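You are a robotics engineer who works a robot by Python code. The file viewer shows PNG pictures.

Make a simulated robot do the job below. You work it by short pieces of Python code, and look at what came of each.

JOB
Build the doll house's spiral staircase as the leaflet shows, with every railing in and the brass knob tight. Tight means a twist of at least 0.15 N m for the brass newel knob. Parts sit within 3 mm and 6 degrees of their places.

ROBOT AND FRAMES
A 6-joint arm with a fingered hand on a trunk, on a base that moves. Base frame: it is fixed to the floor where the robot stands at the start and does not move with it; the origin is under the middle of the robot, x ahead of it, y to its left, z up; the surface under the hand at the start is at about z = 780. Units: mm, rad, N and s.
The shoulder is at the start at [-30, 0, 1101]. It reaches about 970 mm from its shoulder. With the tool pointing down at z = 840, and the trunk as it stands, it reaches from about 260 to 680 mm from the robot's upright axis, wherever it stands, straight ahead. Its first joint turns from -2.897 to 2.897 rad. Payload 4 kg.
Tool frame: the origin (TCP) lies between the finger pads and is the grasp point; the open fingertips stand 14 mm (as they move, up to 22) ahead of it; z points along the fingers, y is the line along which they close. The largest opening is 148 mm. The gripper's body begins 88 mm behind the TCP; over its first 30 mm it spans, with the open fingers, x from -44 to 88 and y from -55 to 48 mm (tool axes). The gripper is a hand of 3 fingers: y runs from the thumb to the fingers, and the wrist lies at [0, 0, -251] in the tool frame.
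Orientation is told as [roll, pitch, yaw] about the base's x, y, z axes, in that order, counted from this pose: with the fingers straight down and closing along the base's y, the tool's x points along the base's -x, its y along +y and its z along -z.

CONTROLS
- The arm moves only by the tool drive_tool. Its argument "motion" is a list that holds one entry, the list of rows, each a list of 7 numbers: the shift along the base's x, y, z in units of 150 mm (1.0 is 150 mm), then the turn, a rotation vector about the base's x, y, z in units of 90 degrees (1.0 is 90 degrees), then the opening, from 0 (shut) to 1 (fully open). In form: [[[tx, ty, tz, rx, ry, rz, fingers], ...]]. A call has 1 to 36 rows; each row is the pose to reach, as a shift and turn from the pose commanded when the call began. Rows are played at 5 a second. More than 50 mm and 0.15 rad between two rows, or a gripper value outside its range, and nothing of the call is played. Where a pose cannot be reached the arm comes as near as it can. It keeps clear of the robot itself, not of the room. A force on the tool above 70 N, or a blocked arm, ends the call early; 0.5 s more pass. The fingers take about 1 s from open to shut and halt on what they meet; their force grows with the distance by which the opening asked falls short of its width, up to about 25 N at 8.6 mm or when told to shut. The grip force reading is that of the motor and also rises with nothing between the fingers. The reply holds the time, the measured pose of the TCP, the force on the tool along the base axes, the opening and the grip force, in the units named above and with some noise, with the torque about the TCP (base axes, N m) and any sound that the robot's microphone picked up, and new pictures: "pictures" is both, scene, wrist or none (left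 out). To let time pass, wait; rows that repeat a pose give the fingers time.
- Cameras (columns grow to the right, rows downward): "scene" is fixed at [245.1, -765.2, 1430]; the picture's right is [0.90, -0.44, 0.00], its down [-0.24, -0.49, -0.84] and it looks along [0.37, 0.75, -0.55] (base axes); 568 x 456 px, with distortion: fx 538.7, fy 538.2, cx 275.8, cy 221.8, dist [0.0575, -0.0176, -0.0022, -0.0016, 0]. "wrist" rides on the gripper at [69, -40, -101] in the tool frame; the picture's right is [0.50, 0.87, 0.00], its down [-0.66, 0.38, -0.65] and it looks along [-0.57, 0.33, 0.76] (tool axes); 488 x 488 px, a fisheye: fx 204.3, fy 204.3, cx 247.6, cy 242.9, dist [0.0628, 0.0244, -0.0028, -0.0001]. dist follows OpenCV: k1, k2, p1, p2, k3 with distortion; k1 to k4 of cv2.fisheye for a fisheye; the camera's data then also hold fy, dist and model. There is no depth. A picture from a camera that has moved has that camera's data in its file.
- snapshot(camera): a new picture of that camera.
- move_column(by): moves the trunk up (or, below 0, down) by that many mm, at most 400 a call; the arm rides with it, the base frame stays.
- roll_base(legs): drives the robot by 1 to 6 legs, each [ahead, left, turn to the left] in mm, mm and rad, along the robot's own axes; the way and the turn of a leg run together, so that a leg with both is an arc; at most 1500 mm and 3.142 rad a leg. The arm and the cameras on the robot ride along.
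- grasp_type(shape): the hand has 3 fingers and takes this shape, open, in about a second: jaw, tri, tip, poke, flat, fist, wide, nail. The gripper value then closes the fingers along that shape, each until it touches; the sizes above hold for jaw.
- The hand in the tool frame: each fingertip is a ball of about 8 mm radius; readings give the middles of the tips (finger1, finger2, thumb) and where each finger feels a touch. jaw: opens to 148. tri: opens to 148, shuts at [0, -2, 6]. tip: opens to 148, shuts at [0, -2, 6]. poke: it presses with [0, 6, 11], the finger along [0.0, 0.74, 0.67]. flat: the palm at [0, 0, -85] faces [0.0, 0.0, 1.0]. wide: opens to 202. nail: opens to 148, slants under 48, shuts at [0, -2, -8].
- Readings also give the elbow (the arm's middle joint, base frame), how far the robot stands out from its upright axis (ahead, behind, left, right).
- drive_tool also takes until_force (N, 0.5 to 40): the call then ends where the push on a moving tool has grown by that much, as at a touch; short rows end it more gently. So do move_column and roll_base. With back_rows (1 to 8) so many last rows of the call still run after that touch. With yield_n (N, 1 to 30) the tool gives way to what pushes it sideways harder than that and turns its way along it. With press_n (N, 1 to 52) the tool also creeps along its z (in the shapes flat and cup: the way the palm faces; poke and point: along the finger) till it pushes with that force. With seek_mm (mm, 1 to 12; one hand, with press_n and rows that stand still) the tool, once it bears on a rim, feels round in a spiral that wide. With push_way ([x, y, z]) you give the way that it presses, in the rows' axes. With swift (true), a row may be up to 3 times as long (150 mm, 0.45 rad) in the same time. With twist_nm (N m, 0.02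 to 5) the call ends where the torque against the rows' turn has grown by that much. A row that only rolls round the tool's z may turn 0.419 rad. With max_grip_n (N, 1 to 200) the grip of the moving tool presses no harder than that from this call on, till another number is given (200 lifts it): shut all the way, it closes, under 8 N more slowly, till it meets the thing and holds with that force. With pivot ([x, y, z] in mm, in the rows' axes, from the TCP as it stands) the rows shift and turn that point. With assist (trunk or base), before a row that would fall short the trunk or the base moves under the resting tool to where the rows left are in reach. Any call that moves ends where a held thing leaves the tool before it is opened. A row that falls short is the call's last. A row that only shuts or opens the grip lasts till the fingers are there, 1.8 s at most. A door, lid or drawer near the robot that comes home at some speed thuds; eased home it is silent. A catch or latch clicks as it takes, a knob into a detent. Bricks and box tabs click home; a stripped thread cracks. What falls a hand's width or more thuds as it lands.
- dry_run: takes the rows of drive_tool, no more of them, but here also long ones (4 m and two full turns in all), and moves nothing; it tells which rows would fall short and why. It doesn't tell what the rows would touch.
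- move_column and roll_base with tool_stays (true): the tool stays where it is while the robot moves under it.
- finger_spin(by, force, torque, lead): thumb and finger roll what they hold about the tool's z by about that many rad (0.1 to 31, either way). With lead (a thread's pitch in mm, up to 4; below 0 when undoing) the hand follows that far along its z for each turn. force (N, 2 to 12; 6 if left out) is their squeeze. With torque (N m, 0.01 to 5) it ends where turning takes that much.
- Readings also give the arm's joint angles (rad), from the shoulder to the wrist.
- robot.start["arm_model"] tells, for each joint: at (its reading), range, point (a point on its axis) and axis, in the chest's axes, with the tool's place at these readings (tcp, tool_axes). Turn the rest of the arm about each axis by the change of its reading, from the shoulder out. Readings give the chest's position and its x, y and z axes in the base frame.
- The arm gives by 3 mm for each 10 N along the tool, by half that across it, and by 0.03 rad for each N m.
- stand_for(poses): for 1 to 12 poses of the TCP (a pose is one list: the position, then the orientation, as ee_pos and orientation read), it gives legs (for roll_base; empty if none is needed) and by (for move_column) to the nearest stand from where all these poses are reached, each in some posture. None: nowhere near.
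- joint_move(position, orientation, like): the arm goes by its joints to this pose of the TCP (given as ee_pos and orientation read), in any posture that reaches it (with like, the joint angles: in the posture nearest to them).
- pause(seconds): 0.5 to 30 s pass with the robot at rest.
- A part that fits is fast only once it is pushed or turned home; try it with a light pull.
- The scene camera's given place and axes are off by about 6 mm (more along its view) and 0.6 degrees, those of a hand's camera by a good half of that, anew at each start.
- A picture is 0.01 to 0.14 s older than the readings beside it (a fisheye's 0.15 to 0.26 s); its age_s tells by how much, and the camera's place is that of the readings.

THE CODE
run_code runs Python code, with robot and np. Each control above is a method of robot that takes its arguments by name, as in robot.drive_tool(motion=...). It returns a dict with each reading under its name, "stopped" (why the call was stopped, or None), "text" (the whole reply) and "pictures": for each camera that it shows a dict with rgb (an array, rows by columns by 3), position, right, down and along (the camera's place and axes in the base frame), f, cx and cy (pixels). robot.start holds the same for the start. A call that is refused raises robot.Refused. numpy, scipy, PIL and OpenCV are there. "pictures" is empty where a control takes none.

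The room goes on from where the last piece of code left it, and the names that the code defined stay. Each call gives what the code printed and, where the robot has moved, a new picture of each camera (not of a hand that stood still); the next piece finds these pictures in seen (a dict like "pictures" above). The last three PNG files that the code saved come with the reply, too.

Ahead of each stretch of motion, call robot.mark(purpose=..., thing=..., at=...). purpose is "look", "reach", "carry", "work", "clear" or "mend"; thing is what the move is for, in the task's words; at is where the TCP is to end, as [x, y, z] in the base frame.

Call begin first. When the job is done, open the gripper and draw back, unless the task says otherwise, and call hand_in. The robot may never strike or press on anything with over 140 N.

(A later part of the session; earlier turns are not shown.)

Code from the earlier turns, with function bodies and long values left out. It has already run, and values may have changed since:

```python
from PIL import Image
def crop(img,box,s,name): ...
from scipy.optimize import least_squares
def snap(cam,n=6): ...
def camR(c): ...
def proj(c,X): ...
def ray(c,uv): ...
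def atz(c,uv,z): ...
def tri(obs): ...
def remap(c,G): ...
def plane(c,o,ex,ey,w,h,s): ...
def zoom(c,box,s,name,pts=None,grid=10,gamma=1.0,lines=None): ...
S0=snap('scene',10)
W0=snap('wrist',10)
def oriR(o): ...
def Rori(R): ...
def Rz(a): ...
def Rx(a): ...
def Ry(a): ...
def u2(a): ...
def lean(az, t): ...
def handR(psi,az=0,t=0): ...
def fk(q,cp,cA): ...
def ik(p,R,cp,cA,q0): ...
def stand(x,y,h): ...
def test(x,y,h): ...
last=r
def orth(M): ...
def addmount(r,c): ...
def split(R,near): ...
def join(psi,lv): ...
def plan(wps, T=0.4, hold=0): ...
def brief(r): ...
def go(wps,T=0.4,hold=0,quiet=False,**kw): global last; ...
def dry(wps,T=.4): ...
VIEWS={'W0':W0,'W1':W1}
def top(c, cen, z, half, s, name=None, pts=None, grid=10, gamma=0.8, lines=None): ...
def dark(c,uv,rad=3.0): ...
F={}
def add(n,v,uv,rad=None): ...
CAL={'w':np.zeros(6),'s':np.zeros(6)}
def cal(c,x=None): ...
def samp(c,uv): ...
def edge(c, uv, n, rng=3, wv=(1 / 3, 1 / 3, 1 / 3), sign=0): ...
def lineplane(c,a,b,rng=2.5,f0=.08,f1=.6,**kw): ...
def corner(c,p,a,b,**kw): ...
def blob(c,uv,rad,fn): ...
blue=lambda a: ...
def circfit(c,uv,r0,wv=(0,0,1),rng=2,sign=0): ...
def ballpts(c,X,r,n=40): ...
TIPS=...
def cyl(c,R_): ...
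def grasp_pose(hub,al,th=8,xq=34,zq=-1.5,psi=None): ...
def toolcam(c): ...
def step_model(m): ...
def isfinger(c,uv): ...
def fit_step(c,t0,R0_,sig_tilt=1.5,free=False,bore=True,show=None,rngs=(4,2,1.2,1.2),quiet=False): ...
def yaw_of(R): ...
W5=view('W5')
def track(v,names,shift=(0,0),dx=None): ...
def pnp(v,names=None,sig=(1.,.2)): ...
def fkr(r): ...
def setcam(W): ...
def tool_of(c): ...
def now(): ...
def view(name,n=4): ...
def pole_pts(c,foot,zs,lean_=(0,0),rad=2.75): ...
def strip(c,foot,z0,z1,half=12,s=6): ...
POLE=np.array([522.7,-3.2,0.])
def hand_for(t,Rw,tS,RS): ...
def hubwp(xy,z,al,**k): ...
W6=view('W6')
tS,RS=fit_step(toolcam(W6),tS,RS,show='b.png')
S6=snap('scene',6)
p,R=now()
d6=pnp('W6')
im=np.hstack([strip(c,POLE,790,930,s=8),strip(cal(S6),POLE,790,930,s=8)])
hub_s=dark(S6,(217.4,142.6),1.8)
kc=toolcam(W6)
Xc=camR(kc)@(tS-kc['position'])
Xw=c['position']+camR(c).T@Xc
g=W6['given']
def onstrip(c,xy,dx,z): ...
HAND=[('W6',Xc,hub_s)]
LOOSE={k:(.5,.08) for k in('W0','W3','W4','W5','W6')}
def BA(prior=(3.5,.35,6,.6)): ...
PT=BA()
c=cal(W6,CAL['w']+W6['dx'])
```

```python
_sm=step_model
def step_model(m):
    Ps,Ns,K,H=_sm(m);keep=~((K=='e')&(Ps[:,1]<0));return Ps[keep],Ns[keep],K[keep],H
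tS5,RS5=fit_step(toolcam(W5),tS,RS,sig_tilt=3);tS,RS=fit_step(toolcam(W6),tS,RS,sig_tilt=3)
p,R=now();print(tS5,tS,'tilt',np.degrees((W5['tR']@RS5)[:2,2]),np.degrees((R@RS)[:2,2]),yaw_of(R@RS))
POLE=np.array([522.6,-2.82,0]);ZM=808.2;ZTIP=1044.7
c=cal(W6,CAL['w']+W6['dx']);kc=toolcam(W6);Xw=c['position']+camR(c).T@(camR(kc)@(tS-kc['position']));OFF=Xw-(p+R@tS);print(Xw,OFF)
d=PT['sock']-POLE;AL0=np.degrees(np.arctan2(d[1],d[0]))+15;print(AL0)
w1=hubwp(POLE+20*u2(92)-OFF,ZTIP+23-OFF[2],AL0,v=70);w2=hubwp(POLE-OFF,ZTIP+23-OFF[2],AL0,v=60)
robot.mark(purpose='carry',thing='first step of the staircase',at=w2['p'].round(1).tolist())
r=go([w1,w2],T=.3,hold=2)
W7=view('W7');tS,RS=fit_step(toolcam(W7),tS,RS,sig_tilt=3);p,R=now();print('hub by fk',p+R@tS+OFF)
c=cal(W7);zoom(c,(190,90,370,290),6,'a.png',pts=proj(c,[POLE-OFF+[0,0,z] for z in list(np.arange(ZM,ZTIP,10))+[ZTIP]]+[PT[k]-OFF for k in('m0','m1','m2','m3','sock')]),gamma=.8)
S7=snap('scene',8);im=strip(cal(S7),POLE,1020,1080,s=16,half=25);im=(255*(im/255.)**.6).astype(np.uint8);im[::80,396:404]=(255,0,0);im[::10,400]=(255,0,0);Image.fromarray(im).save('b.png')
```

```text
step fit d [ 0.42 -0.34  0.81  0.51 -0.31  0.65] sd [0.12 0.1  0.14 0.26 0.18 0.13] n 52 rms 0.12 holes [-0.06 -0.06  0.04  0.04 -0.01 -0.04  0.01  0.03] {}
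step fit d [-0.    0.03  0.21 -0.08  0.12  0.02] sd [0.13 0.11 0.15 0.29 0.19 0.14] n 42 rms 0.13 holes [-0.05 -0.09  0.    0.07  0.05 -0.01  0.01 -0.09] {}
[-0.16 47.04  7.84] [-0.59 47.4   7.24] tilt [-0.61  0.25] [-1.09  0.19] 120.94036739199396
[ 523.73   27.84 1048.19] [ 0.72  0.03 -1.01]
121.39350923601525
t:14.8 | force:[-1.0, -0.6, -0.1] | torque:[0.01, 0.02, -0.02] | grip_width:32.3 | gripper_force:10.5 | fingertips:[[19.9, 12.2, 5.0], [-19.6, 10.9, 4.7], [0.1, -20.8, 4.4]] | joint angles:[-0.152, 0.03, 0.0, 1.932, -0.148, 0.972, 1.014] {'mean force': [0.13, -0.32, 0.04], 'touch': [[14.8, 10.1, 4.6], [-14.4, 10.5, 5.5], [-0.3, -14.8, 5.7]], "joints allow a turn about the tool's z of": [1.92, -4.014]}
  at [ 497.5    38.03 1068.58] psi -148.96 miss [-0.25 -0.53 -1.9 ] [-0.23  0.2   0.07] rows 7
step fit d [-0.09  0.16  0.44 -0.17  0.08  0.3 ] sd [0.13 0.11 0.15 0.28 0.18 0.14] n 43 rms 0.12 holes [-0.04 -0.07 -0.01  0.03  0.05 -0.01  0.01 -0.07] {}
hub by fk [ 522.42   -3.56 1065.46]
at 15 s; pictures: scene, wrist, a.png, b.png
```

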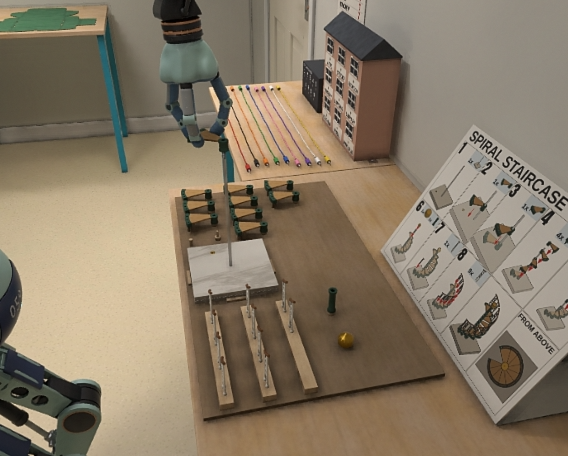

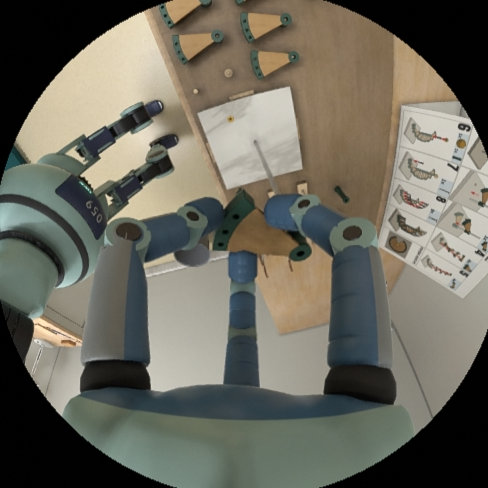

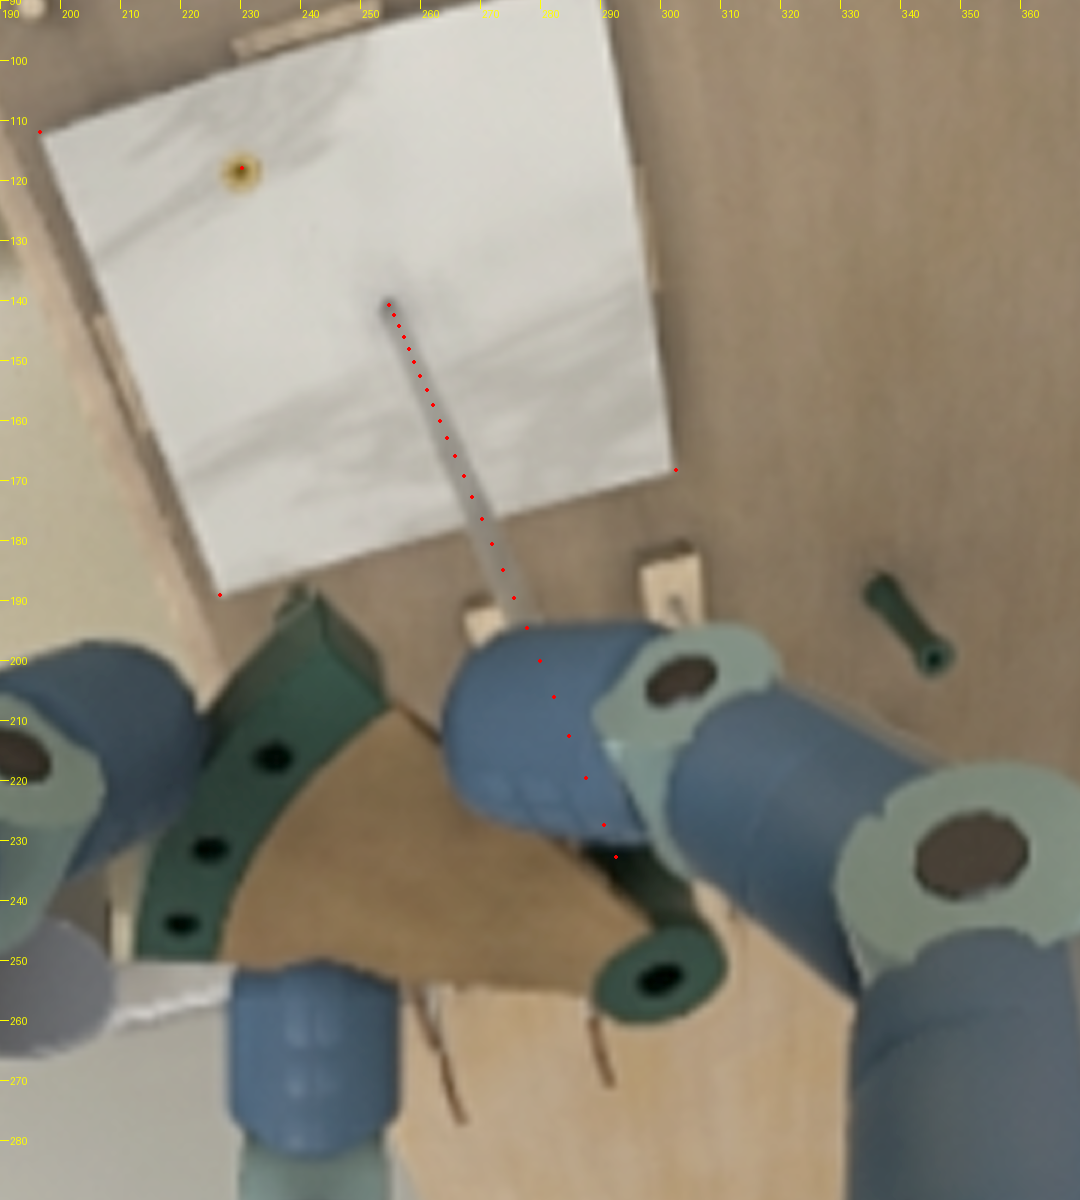

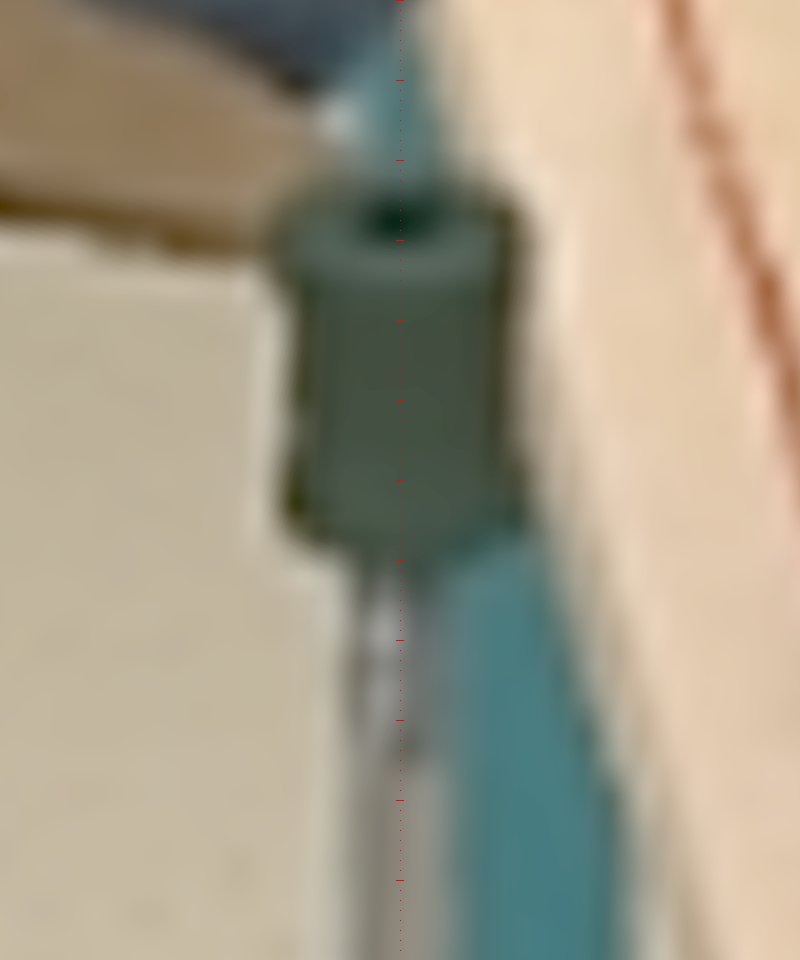

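```python
p,R=now()
robot.mark(purpose='carry',thing='first step of the staircase',at=(p+[0,0,-236]).round(1).tolist())
r=go([dict(p=p+[0,.2,-8],v=8),dict(p=p+[0,.2,-22],v=20)],T=.2,hold=2,until_force=3)
W8=view('W8');tS,RS=fit_step(toolcam(W8),tS,RS,sig_tilt=3,bore=False,show='a.png');p,R=now();print('hub by fk',p+R@tS+OFF,'tilt',np.degrees((R@RS)[:2,2]),yaw_of(R@RS))
S7=snap('scene',8);im=strip(cal(S7),POLE,1010,1070,s=16,half=25);im=(255*(im/255.)**.6).astype(np.uint8);im[::80,396:404]=(255,0,0);im[::10,400]=(255,0,0);Image.fromarray(im).save('b.png')
```

```text
t:17.4 | force:[-0.3, -0.7, -0.2] | torque:[0.0, -0.03, -0.04] | grip_width:32.2 | gripper_force:10.4 | fingertips:[[21.3, 12.2, 4.5], [-20.3, 11.8, 5.2], [0.1, -20.8, 4.4]] | joint angles:[-0.152, 0.054, 0.0, 1.969, -0.155, 0.911, 1.025] {'mean force': [-0.34, -0.27, -0.27], 'touch': [[15.6, 10.7, 5.1], [-15.1, 9.6, 4.7], [0.1, -15.6, 6.3]], "joints allow a turn about the tool's z of": [1.92, -4.014]}
  at [ 496.99   38.44 1047.01] psi -148.93 miss [-0.51  0.21  0.43] [-0.01 -0.04  0.03] rows 12
step fit d [ 1.15  0.1  -0.17  0.   -0.44  0.83] sd [0.16 0.11 0.17 0.27 0.18 0.13] n 44 rms 0.13 holes [-0.02 -0.07  0.01  0.08  0.04  0.01 -0.    0.  ] {}
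hub by fk [ 522.96   -2.62 1044.08] tilt [ 0.22 -0.15] 122.63767370096579
at 17 s; pictures: scene, wrist, a.png, b.png
```

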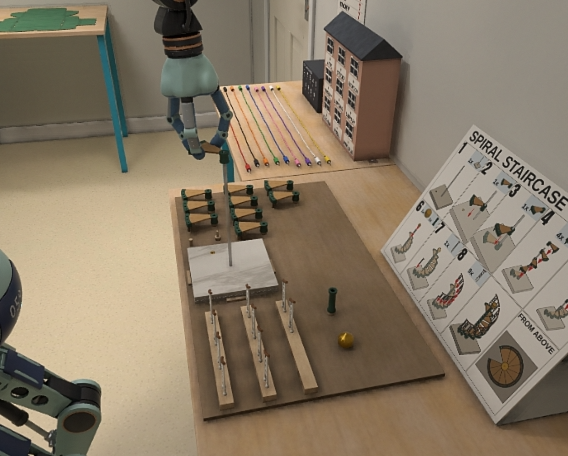

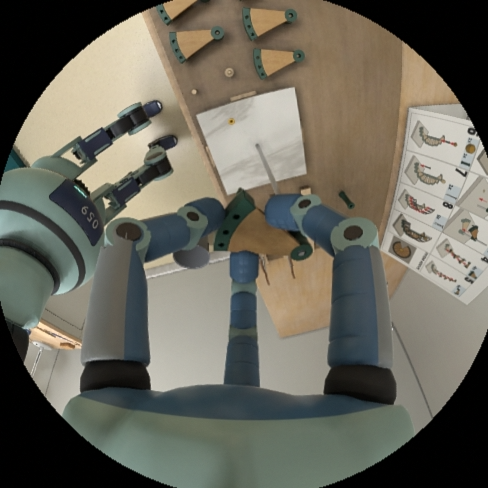

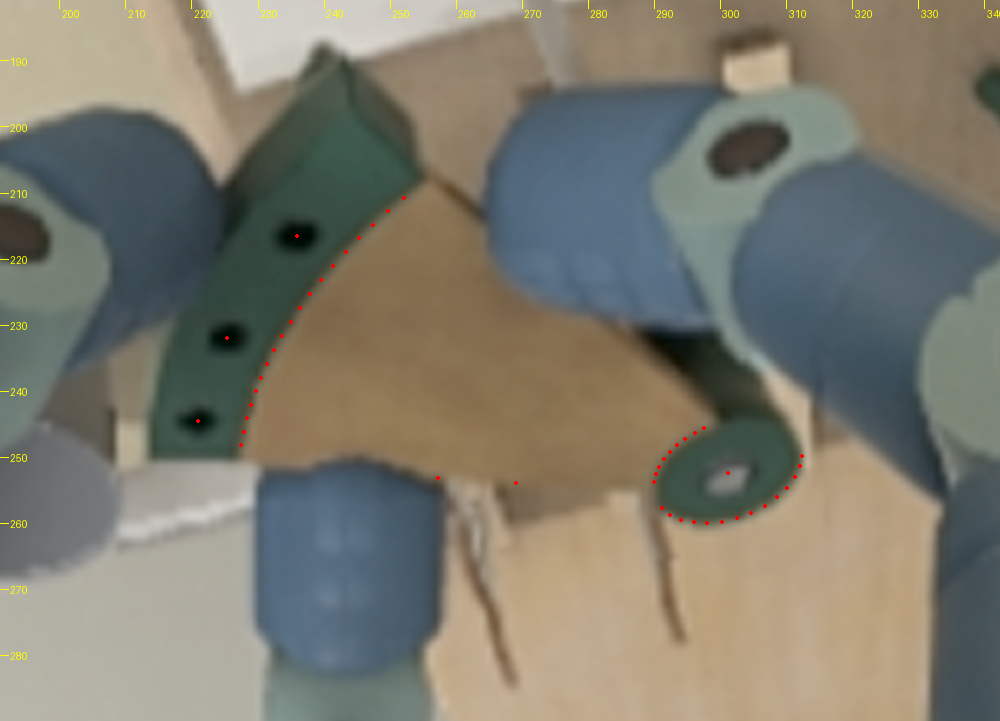

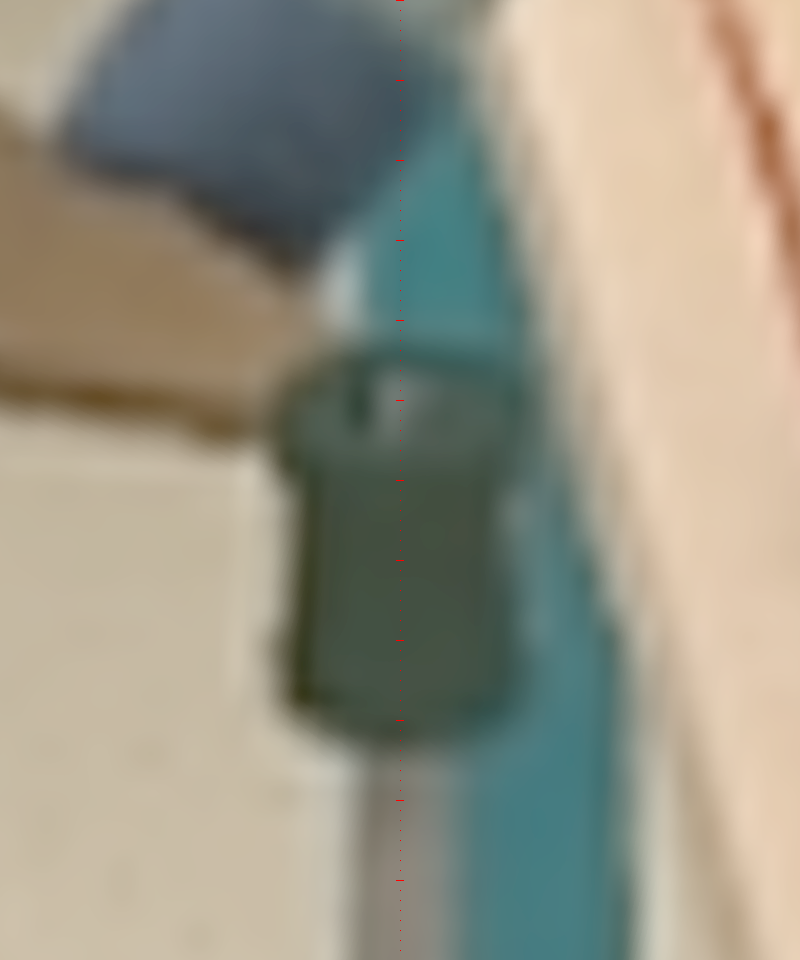

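```python
tS0,RS0=fit_step(toolcam(W7),tS,RS,sig_tilt=3)
w=hubwp(POLE+[1.3,-.5,0],ZM+18+11,AL0,v=60)
r=go([w],T=.4,hold=2,until_force=5)
W9=view('W9');tS,RS=fit_step(toolcam(W9),tS,RS,sig_tilt=3,bore=False);p,R=now();print('hub by fk',p+R@tS,'tilt',np.degrees((R@RS)[:2,2]),yaw_of(R@RS))
c=cal(W9);zoom(c,(200,150,330,280),8,'a.png',pts=proj(c,[PT['sock'],p+R@(tS+RS@(56.6*u2(-15)+[0,0,-24]))]),gamma=.7)
S7=snap('scene',8);zoom(S7,(150,100,270,280),7,'b.png',gamma=.7)
```

```text
step fit d [-1.14 -0.11  0.16 -0.07  0.44 -0.83] sd [0.13 0.11 0.15 0.27 0.18 0.14] n 43 rms 0.1 holes [-0.04 -0.06 -0.    0.02  0.06  0.    0.01 -0.08] {}
t:18.8 | stopped:stopped in row 3: the force on the tool changed by as much as was asked; the commanded pose now lies on the row's line, as far along as the tool got | force:[0.4, 0.2, 2.3] | torque:[-0.01, -0.02, -0.02] | grip_width:33.0 | gripper_force:13.3 | fingertips:[[18.8, 12.2, 4.0], [-20.3, 11.8, 5.2], [-0.2, -20.0, 5.5]] | joint angles:[-0.154, 0.066, 0.0, 1.983, -0.159, 0.883, 1.031] {'touch': [[15.0, 11.1, 3.0], [-15.5, 9.6, 4.0], [0.5, -15.0, 4.2]], "joints allow a turn about the tool's z of": [1.92, -4.014], 'stopped in row 3': "the force on the tool changed by as much as was asked; the commanded pose now lies on the row's line, as far along as the tool got"}
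  at [ 497.45   39.39 1037.83] psi -148.83 miss [ -2.09   1.08 198.91] [0.13 0.07 1.35] rows 22
step fit d [-1.1   0.38 -2.4   0.27  2.29 -0.96] sd [0.19 0.11 0.17 0.29 0.2  0.13] n 42 rms 0.24 holes [-0.03 -0.05  0.06  0.07 -0.    0.01 -0.    0.  ] {}
hub by fk [ 521.91   -2.29 1038.42] tilt [-0.92  1.95] 121.79287126104659
at 19 s; pictures: scene, wrist, a.png, b.png
```

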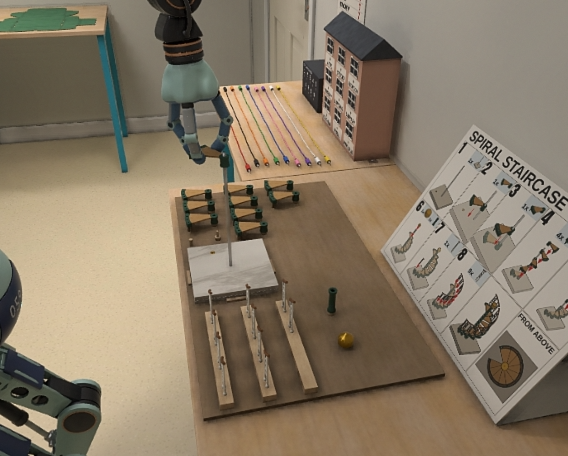

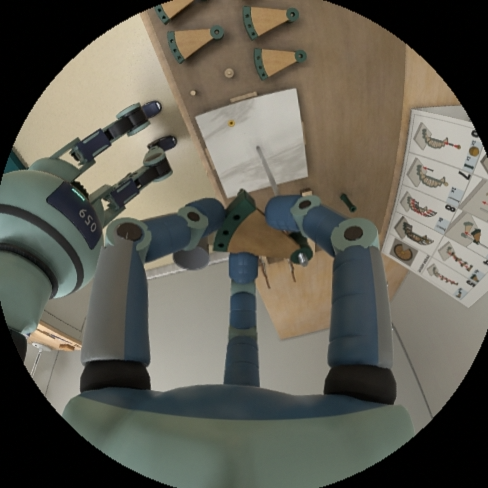

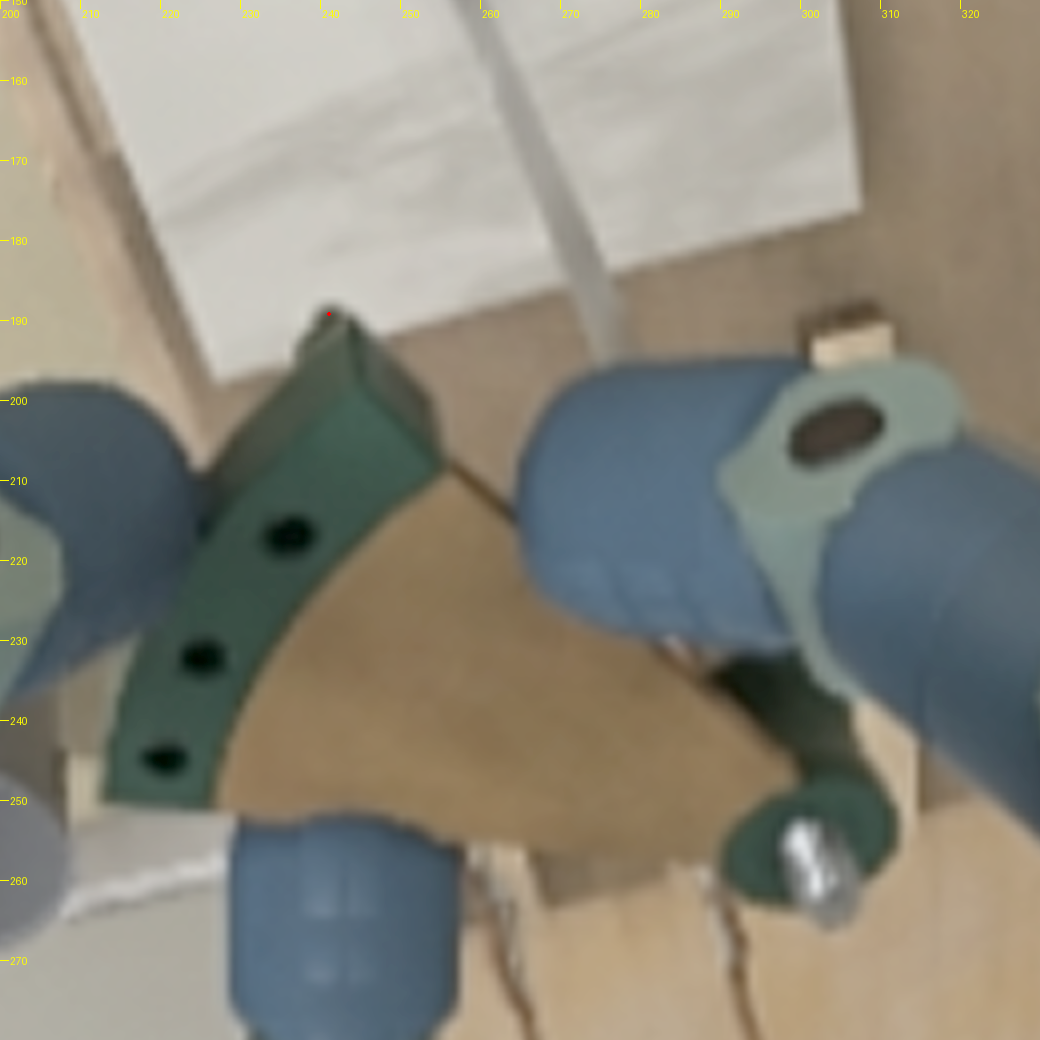

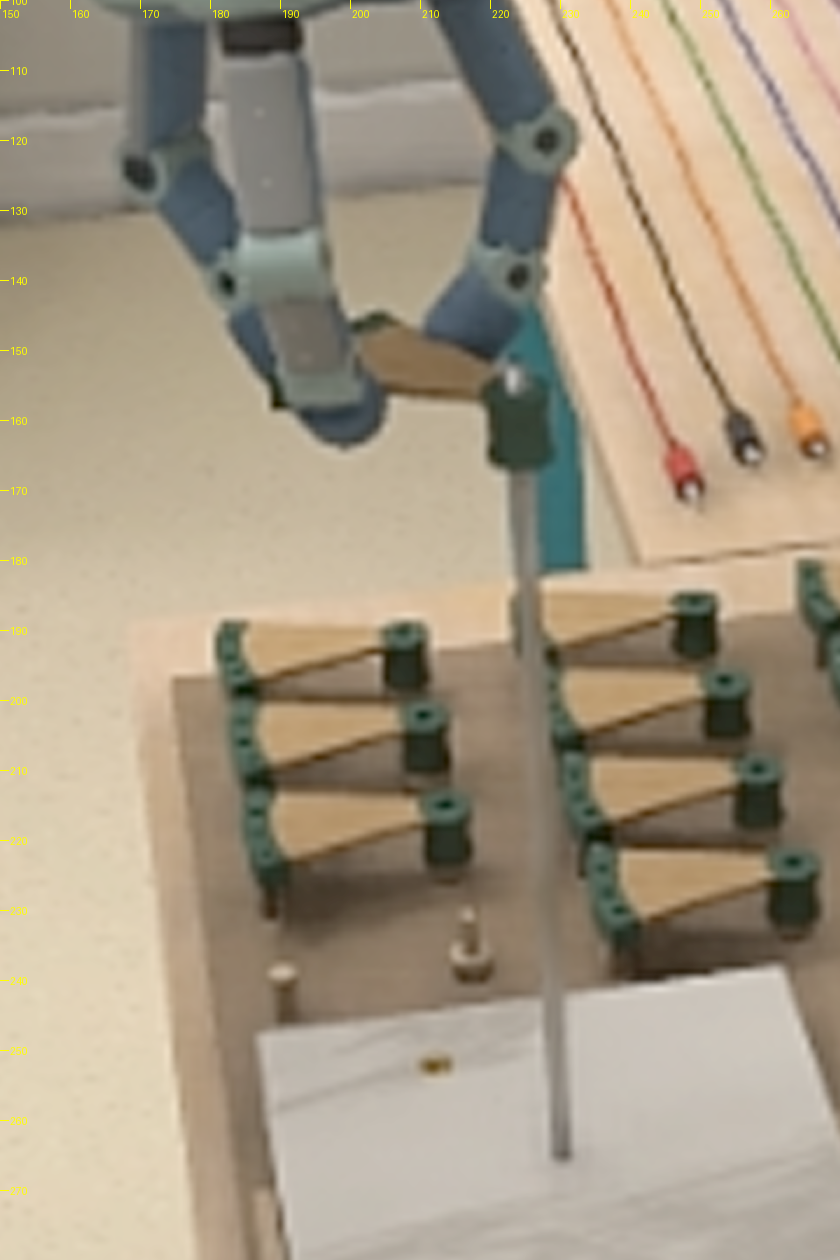

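```python
def stepR(al,pitch=0): return Rz(al)@Ry(-pitch)   # pitch>0: rim up
def hubwp(xy,z,al,pitch=0,ts=None,rs=None,**k):
    ts=tS if ts is None else ts;rs=RS if rs is None else rs
    Rw=stepR(al,pitch);mid=np.array([xy[0],xy[1],z-9]);p,R=hand_for(mid+Rw@np.array([0,0,9.]),Rw,ts,rs);return dict(p=p,R=R,**k)
def state(name,bore=False,show=None,quiet=True):
    global tS,RS
    W=view(name);tS,RS=fit_step(toolcam(W),tS,RS,sig_tilt=3,bore=bore,show=show,quiet=quiet);p,R=now();Rw=R@RS
    print('  in hand',tS,'hub(fk)',p+R@tS,'yaw %.2f pitch %.2f roll %.2f'%(yaw_of(Rw),np.degrees(Rw[2,0]),np.degrees(Rw[2,1])));return W
robot.mark(purpose='mend',thing='first step of the staircase',at=[498,39,1040])
r=go([hubwp((522.05,-2.5),1038,AL0,2,tS0,RS0,t=.4),hubwp((522.1,-2.55),1020,AL0,2,tS0,RS0,v=15)],T=.2,hold=2,until_force=3)
W=state('W10',show='a.png',quiet=False)
```

```text
t:21.3 | force:[0.6, -0.5, -0.3] | torque:[-0.01, 0.0, 0.0] | grip_width:32.7 | gripper_force:11.0 | fingertips:[[20.2, 12.4, 5.5], [-20.3, 11.8, 5.2], [-0.2, -20.2, 4.6]] | joint angles:[-0.133, 0.098, 0.0, 1.976, -0.113, 0.88, 0.993] {'mean force': [0.55, -0.18, 0.1], 'touch': [[14.7, 11.1, 4.6], [-15.4, 10.0, 4.2], [0.1, -14.8, 5.0]], "joints allow a turn about the tool's z of": [1.92, -4.014]}
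  at [ 497.75   39.25 1025.16] psi -149.36 miss [-0.64  0.4   1.25] [ 0.07  0.05 -0.03] rows 12
step fit d [ 0.52 -0.29  0.94  0.22 -0.55  0.4 ] sd [0.19 0.15 0.2  0.32 0.25 0.16] n 40 rms 0.22 holes [-0.   -0.05  0.08  0.07  0.18  0.08  0.    0.  ] {}
  in hand [-0.12 47.76  6.06] hub(fk) [ 522.12   -2.2  1022.79] yaw 121.64 pitch 0.78 roll 0.54
at 21 s; pictures: scene, wrist, a.png
```

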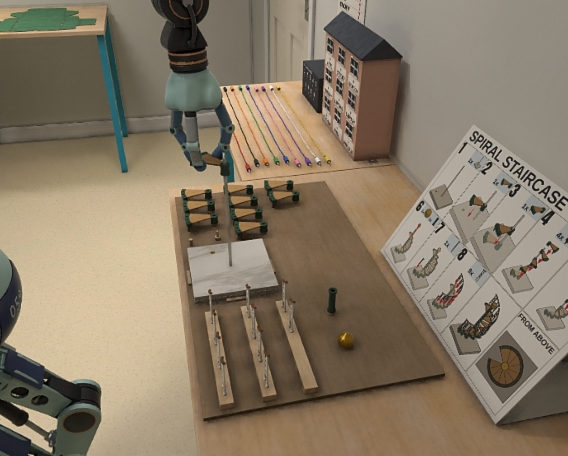

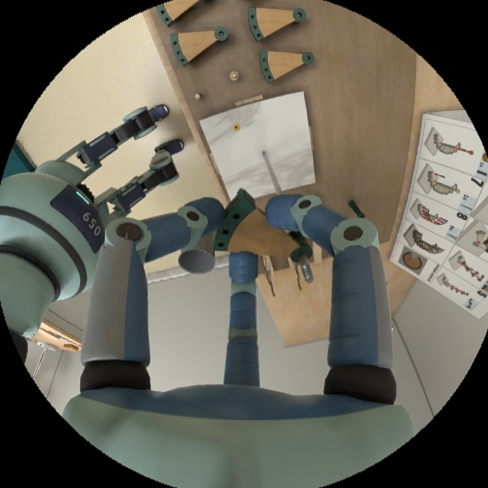

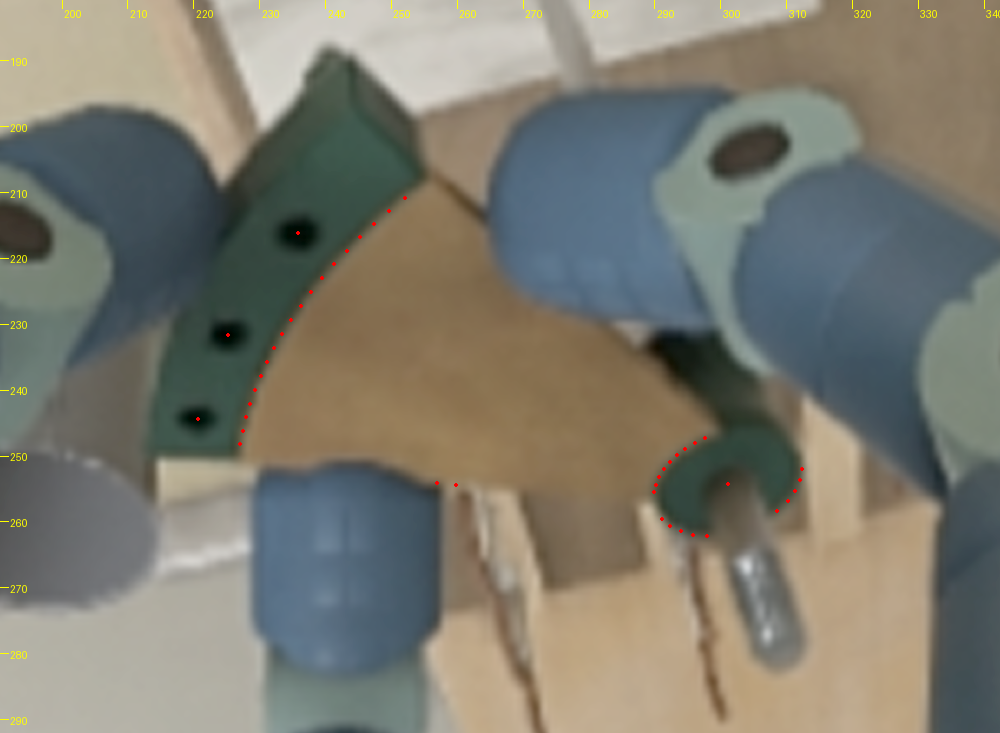

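```python
tS0,RS0=tS.copy(),RS.copy()
w=hubwp(POLE+[1.0,-.2,0],ZM+18+10,AL0,1.3,v=60)
robot.mark(purpose='carry',thing='first step of the staircase',at=(w['p']-[0,0,10]).round(1).tolist())
r=go([w],T=.4,hold=2,until_force=3)
W=state('W11',quiet=False);p,R=now()
c=cal(W);zoom(c,(200,150,330,280),8,'a.png',pts=proj(c,[PT['sock'],p+R@(tS+RS@(56.6*u2(-15)+[0,0,-24]))]),gamma=.7)
S7=snap('scene',8);zoom(S7,(150,100,270,280),7,'b.png',gamma=.7)
```

```text
t:23.1 | stopped:stopped in row 4: the force on the tool changed by as much as was asked; the commanded pose now lies on the row's line, as far along as the tool got | force:[1.3, 0.3, 1.0] | torque:[0.01, -0.01, 0.01] | grip_width:32.8 | gripper_force:13.3 | fingertips:[[20.2, 12.4, 5.5], [-20.3, 11.8, 5.2], [-0.3, -20.5, 5.3]] | joint angles:[-0.133, 0.129, 0.0, 2.004, -0.12, 0.82, 1.004] {'touch': [[14.6, 10.8, 4.5], [-15.2, 10.0, 4.6], [0.7, -15.5, 5.1]], "joints allow a turn about the tool's z of": [1.92, -4.014], 'stopped in row 4': "the force on the tool changed by as much as was asked; the commanded pose now lies on the row's line, as far along as the tool got"}
  at [ 497.99   39.51 1003.78] psi -149.43 miss [ -1.53   1.18 164.76] [-0.76  0.11  0.19] rows 20
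step fit d [-0.1   0.25 -0.78 -0.12  0.46  0.03] sd [0.16 0.1  0.15 0.27 0.2  0.12] n 39 rms 0.1 holes [ 0.01 -0.    0.01  0.06 -0.01 -0.02  0.    0.  ] {}
  in hand [-0.22 48.01  5.28] hub(fk) [ 522.32   -2.18 1002.27] yaw 121.60 pitch 0.24 roll 0.38
at 23 s; pictures: scene, wrist, a.png, b.png
```

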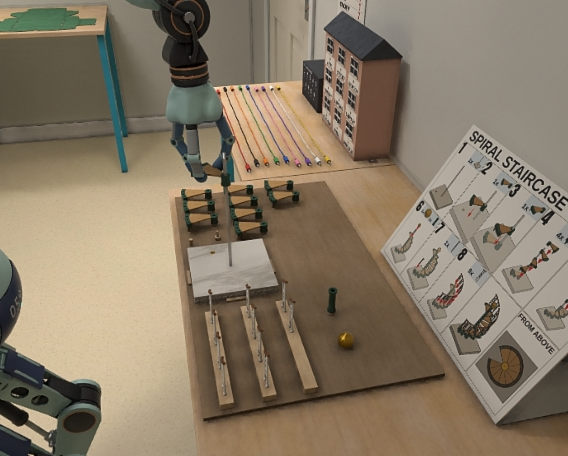

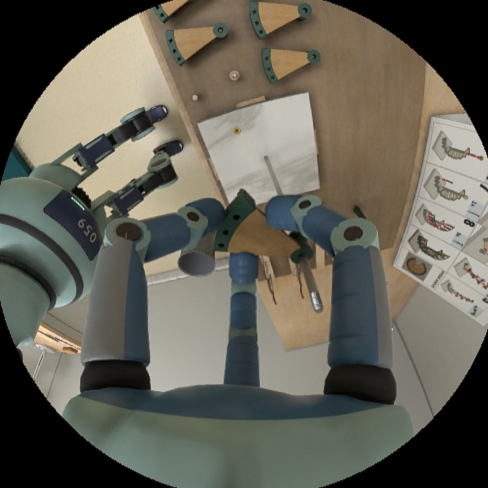

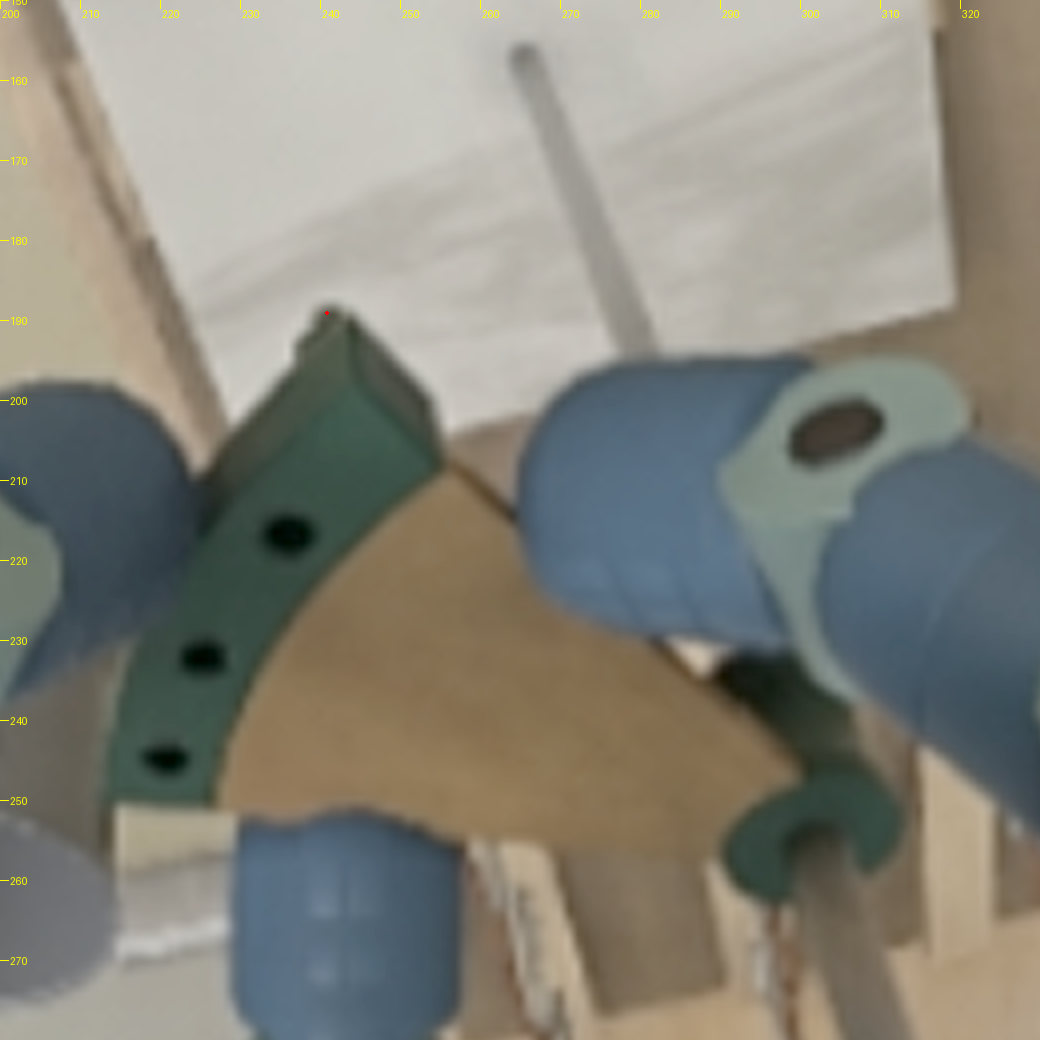

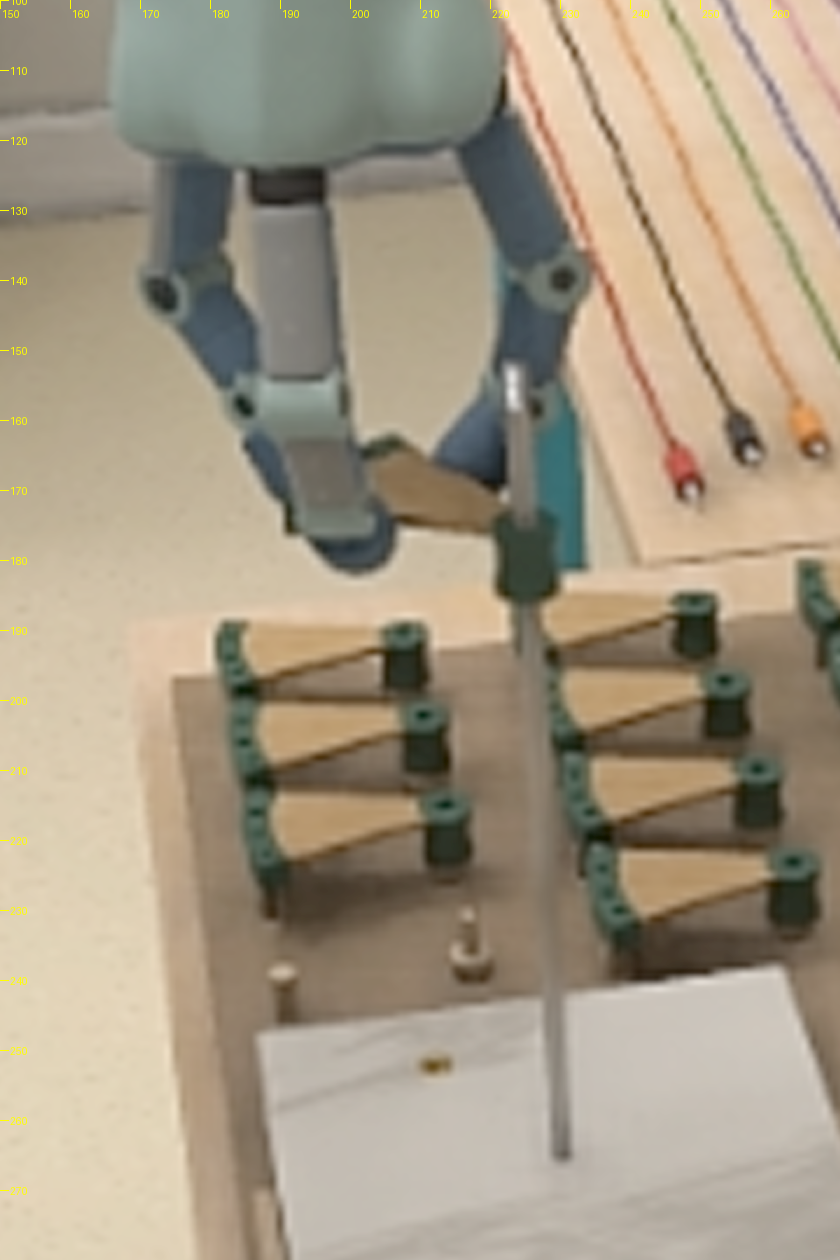

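```python
p,R=now();h=p+R@tS
w0=hubwp((522.8,-2.2),h[2]-3,AL0,3,tS0,RS0,t=.4)
w=hubwp(POLE+[1.2,0,0],ZM+18+10,AL0,3,tS0,RS0,v=60)
r=go([w0,w],T=.3,hold=2,until_force=6)
W=state('W12',quiet=False);p,R=now()
c=cal(W);zoom(c,(200,150,330,280),8,'a.png',pts=proj(c,[PT['sock'],p+R@(tS+RS@(56.6*u2(-15)+[0,0,-24]))]),gamma=.7)
S7=snap('scene',8);zoom(S7,(150,100,270,280),7,'b.png',gamma=.7)
```

```text
t:31.0 | stopped:stopped in row 19: the force on the tool changed by as much as was asked; the commanded pose now lies on the row's line, as far along as the tool got | force:[-1.0, 2.1, -0.4] | torque:[-0.02, 0.01, 0.01] | grip_width:32.8 | gripper_force:14.6 | fingertips:[[20.2, 12.4, 5.5], [-20.3, 11.8, 5.2], [-0.2, -21.3, 5.1]] | joint angles:[-0.099, 0.456, 0.0, 2.075, -0.103, 0.436, 0.991] {'touch': [[15.5, 9.6, 3.9], [-15.0, 10.1, 4.5], [0.3, -15.2, 5.0]], "joints allow a turn about the tool's z of": [1.92, -4.014], 'stopped in row 19': "the force on the tool changed by as much as was asked; the commanded pose now lies on the row's line, as far along as the tool got"}
  at [499.04  37.73 844.05] psi -149.88 miss [-0.87 -0.48  3.62] [ 0.07 -0.08 -0.24] rows 20
step fit d [-0.2  -0.72 -1.11 -0.26  2.15  0.29] sd [0.35 0.16 0.21 0.45 0.35 0.17] n 32 rms 0.15 holes [-0.02 -0.13  0.11  0.23  0.07  0.02  0.    0.  ] {}
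  in hand [-0.42 47.29  4.16] hub(fk) [522.47  -3.49 841.67] yaw 121.45 pitch 0.41 roll -0.49
at 31 s; pictures: scene, wrist, a.png, b.png
```

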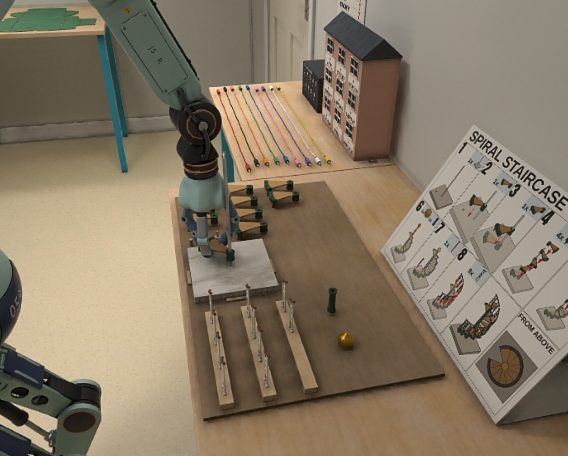

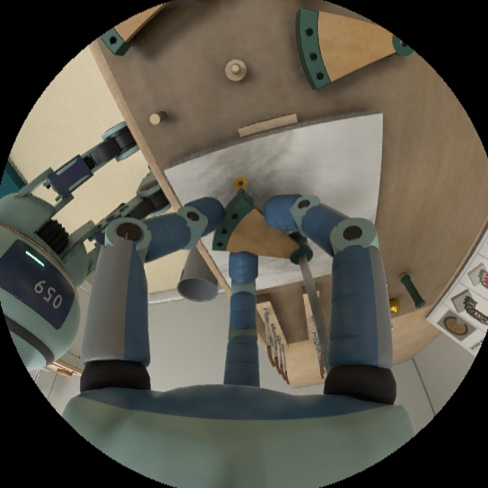

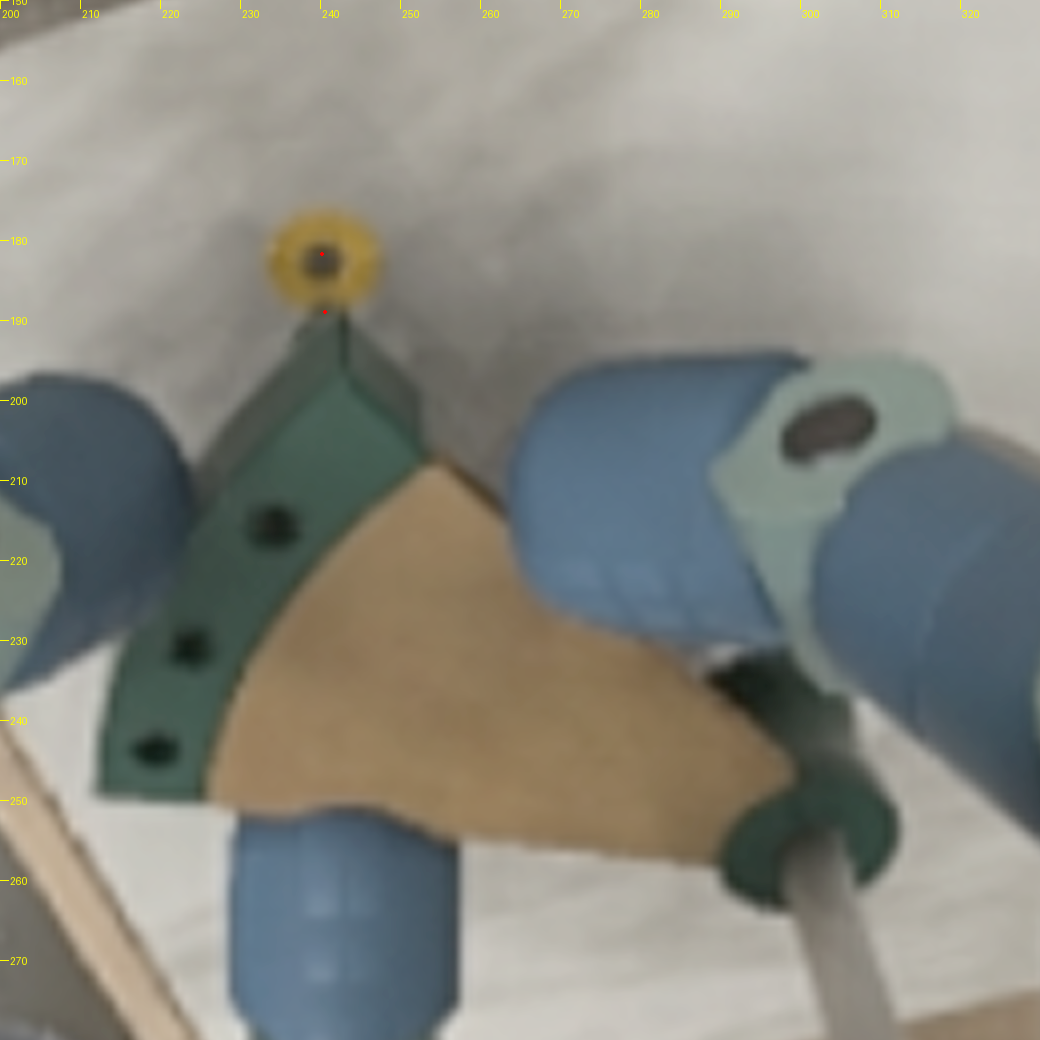

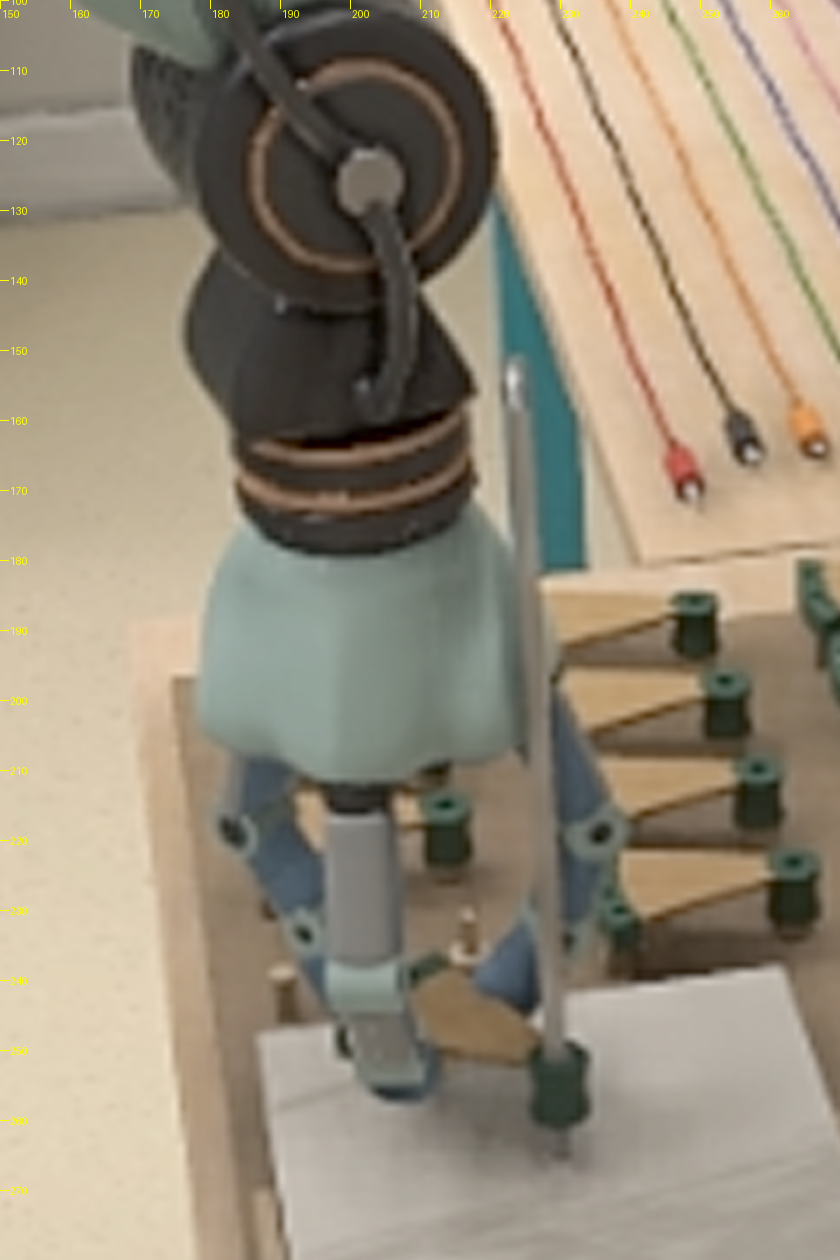

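```python
c=cal(W);u,rr=circfit(W,(240.6,182.6),6.8,(0,0,1),sign=1);sk=atz(c,u,ZM+.2);pin=p+R@(tS+RS@(56.6*u2(-15)+[0,0,-24]));h=p+R@tS
print(sk,pin,np.degrees(np.arctan2(*(sk-h)[1::-1])),np.hypot(*(sk-h)[:2]),'lean',np.degrees(np.linalg.norm(split(R,-150)[1])))
dl=np.r_[(sk-pin)[:2],0];tan=u2(106.4+90);print('tangential',dl@tan,'radial',dl@u2(106.4))
sh=.8*u2(AL0)+.5*(dl@tan)*tan
r=go([dict(p=p+sh+[0,0,-5],v=15),dict(p=p+sh+[0,0,-18],v=9)],T=.2,hold=2,until_force=5)
W=state('W13',quiet=False);p,R=now()
c=cal(W);zoom(c,(200,160,330,280),8,'a.png',gamma=.7)
S7=snap('scene',8);zoom(S7,(180,220,250,280),14,'b.png',gamma=.7)
```

```text
[506.5   50.99 808.4 ] [506.53  51.04 818.18] 106.33810661604036 56.77970284806408 lean 2.161281759950755
tangential 0.0400729258362924 radial -0.03591649994018754
t:33.3 | stopped:stopped in row 9: the force on the tool changed by as much as was asked; the commanded pose now lies on the row's line, as far along as the tool got | force:[-1.1, 0.3, 0.2] | torque:[-0.04, -0.04, 0.01] | grip_width:32.0 | gripper_force:12.2 | fingertips:[[20.2, 12.4, 5.5], [-20.3, 11.8, 5.2], [-0.2, -21.3, 5.1]] | joint angles:[-0.099, 0.485, 0.0, 2.073, -0.11, 0.41, 0.998] {'touch': [[14.9, 10.5, 4.9], [-14.9, 10.2, 4.8], [-0.2, -14.9, 4.9]], "joints allow a turn about the tool's z of": [1.92, -4.014], 'stopped in row 9': "the force on the tool changed by as much as was asked; the commanded pose now lies on the row's line, as far along as the tool got"}
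  at [499.13  37.79 831.83] psi -149.85 miss [ 0.53 -0.61  5.78] [-0.    0.05  0.03] rows 12
step fit d [-0.32  0.42  0.09 -0.2  -0.2  -0.24] sd [0.31 0.16 0.2  0.45 0.37 0.18] n 32 rms 0.15 holes [-0.06 -0.08  0.09  0.01  0.12  0.08  0.   -0.  ] {}
  in hand [-0.75 47.71  4.26] hub(fk) [522.52  -3.95 829.35] yaw 121.24 pitch 0.63 roll -0.64
at 33 s; pictures: scene, wrist, a.png, b.png
```

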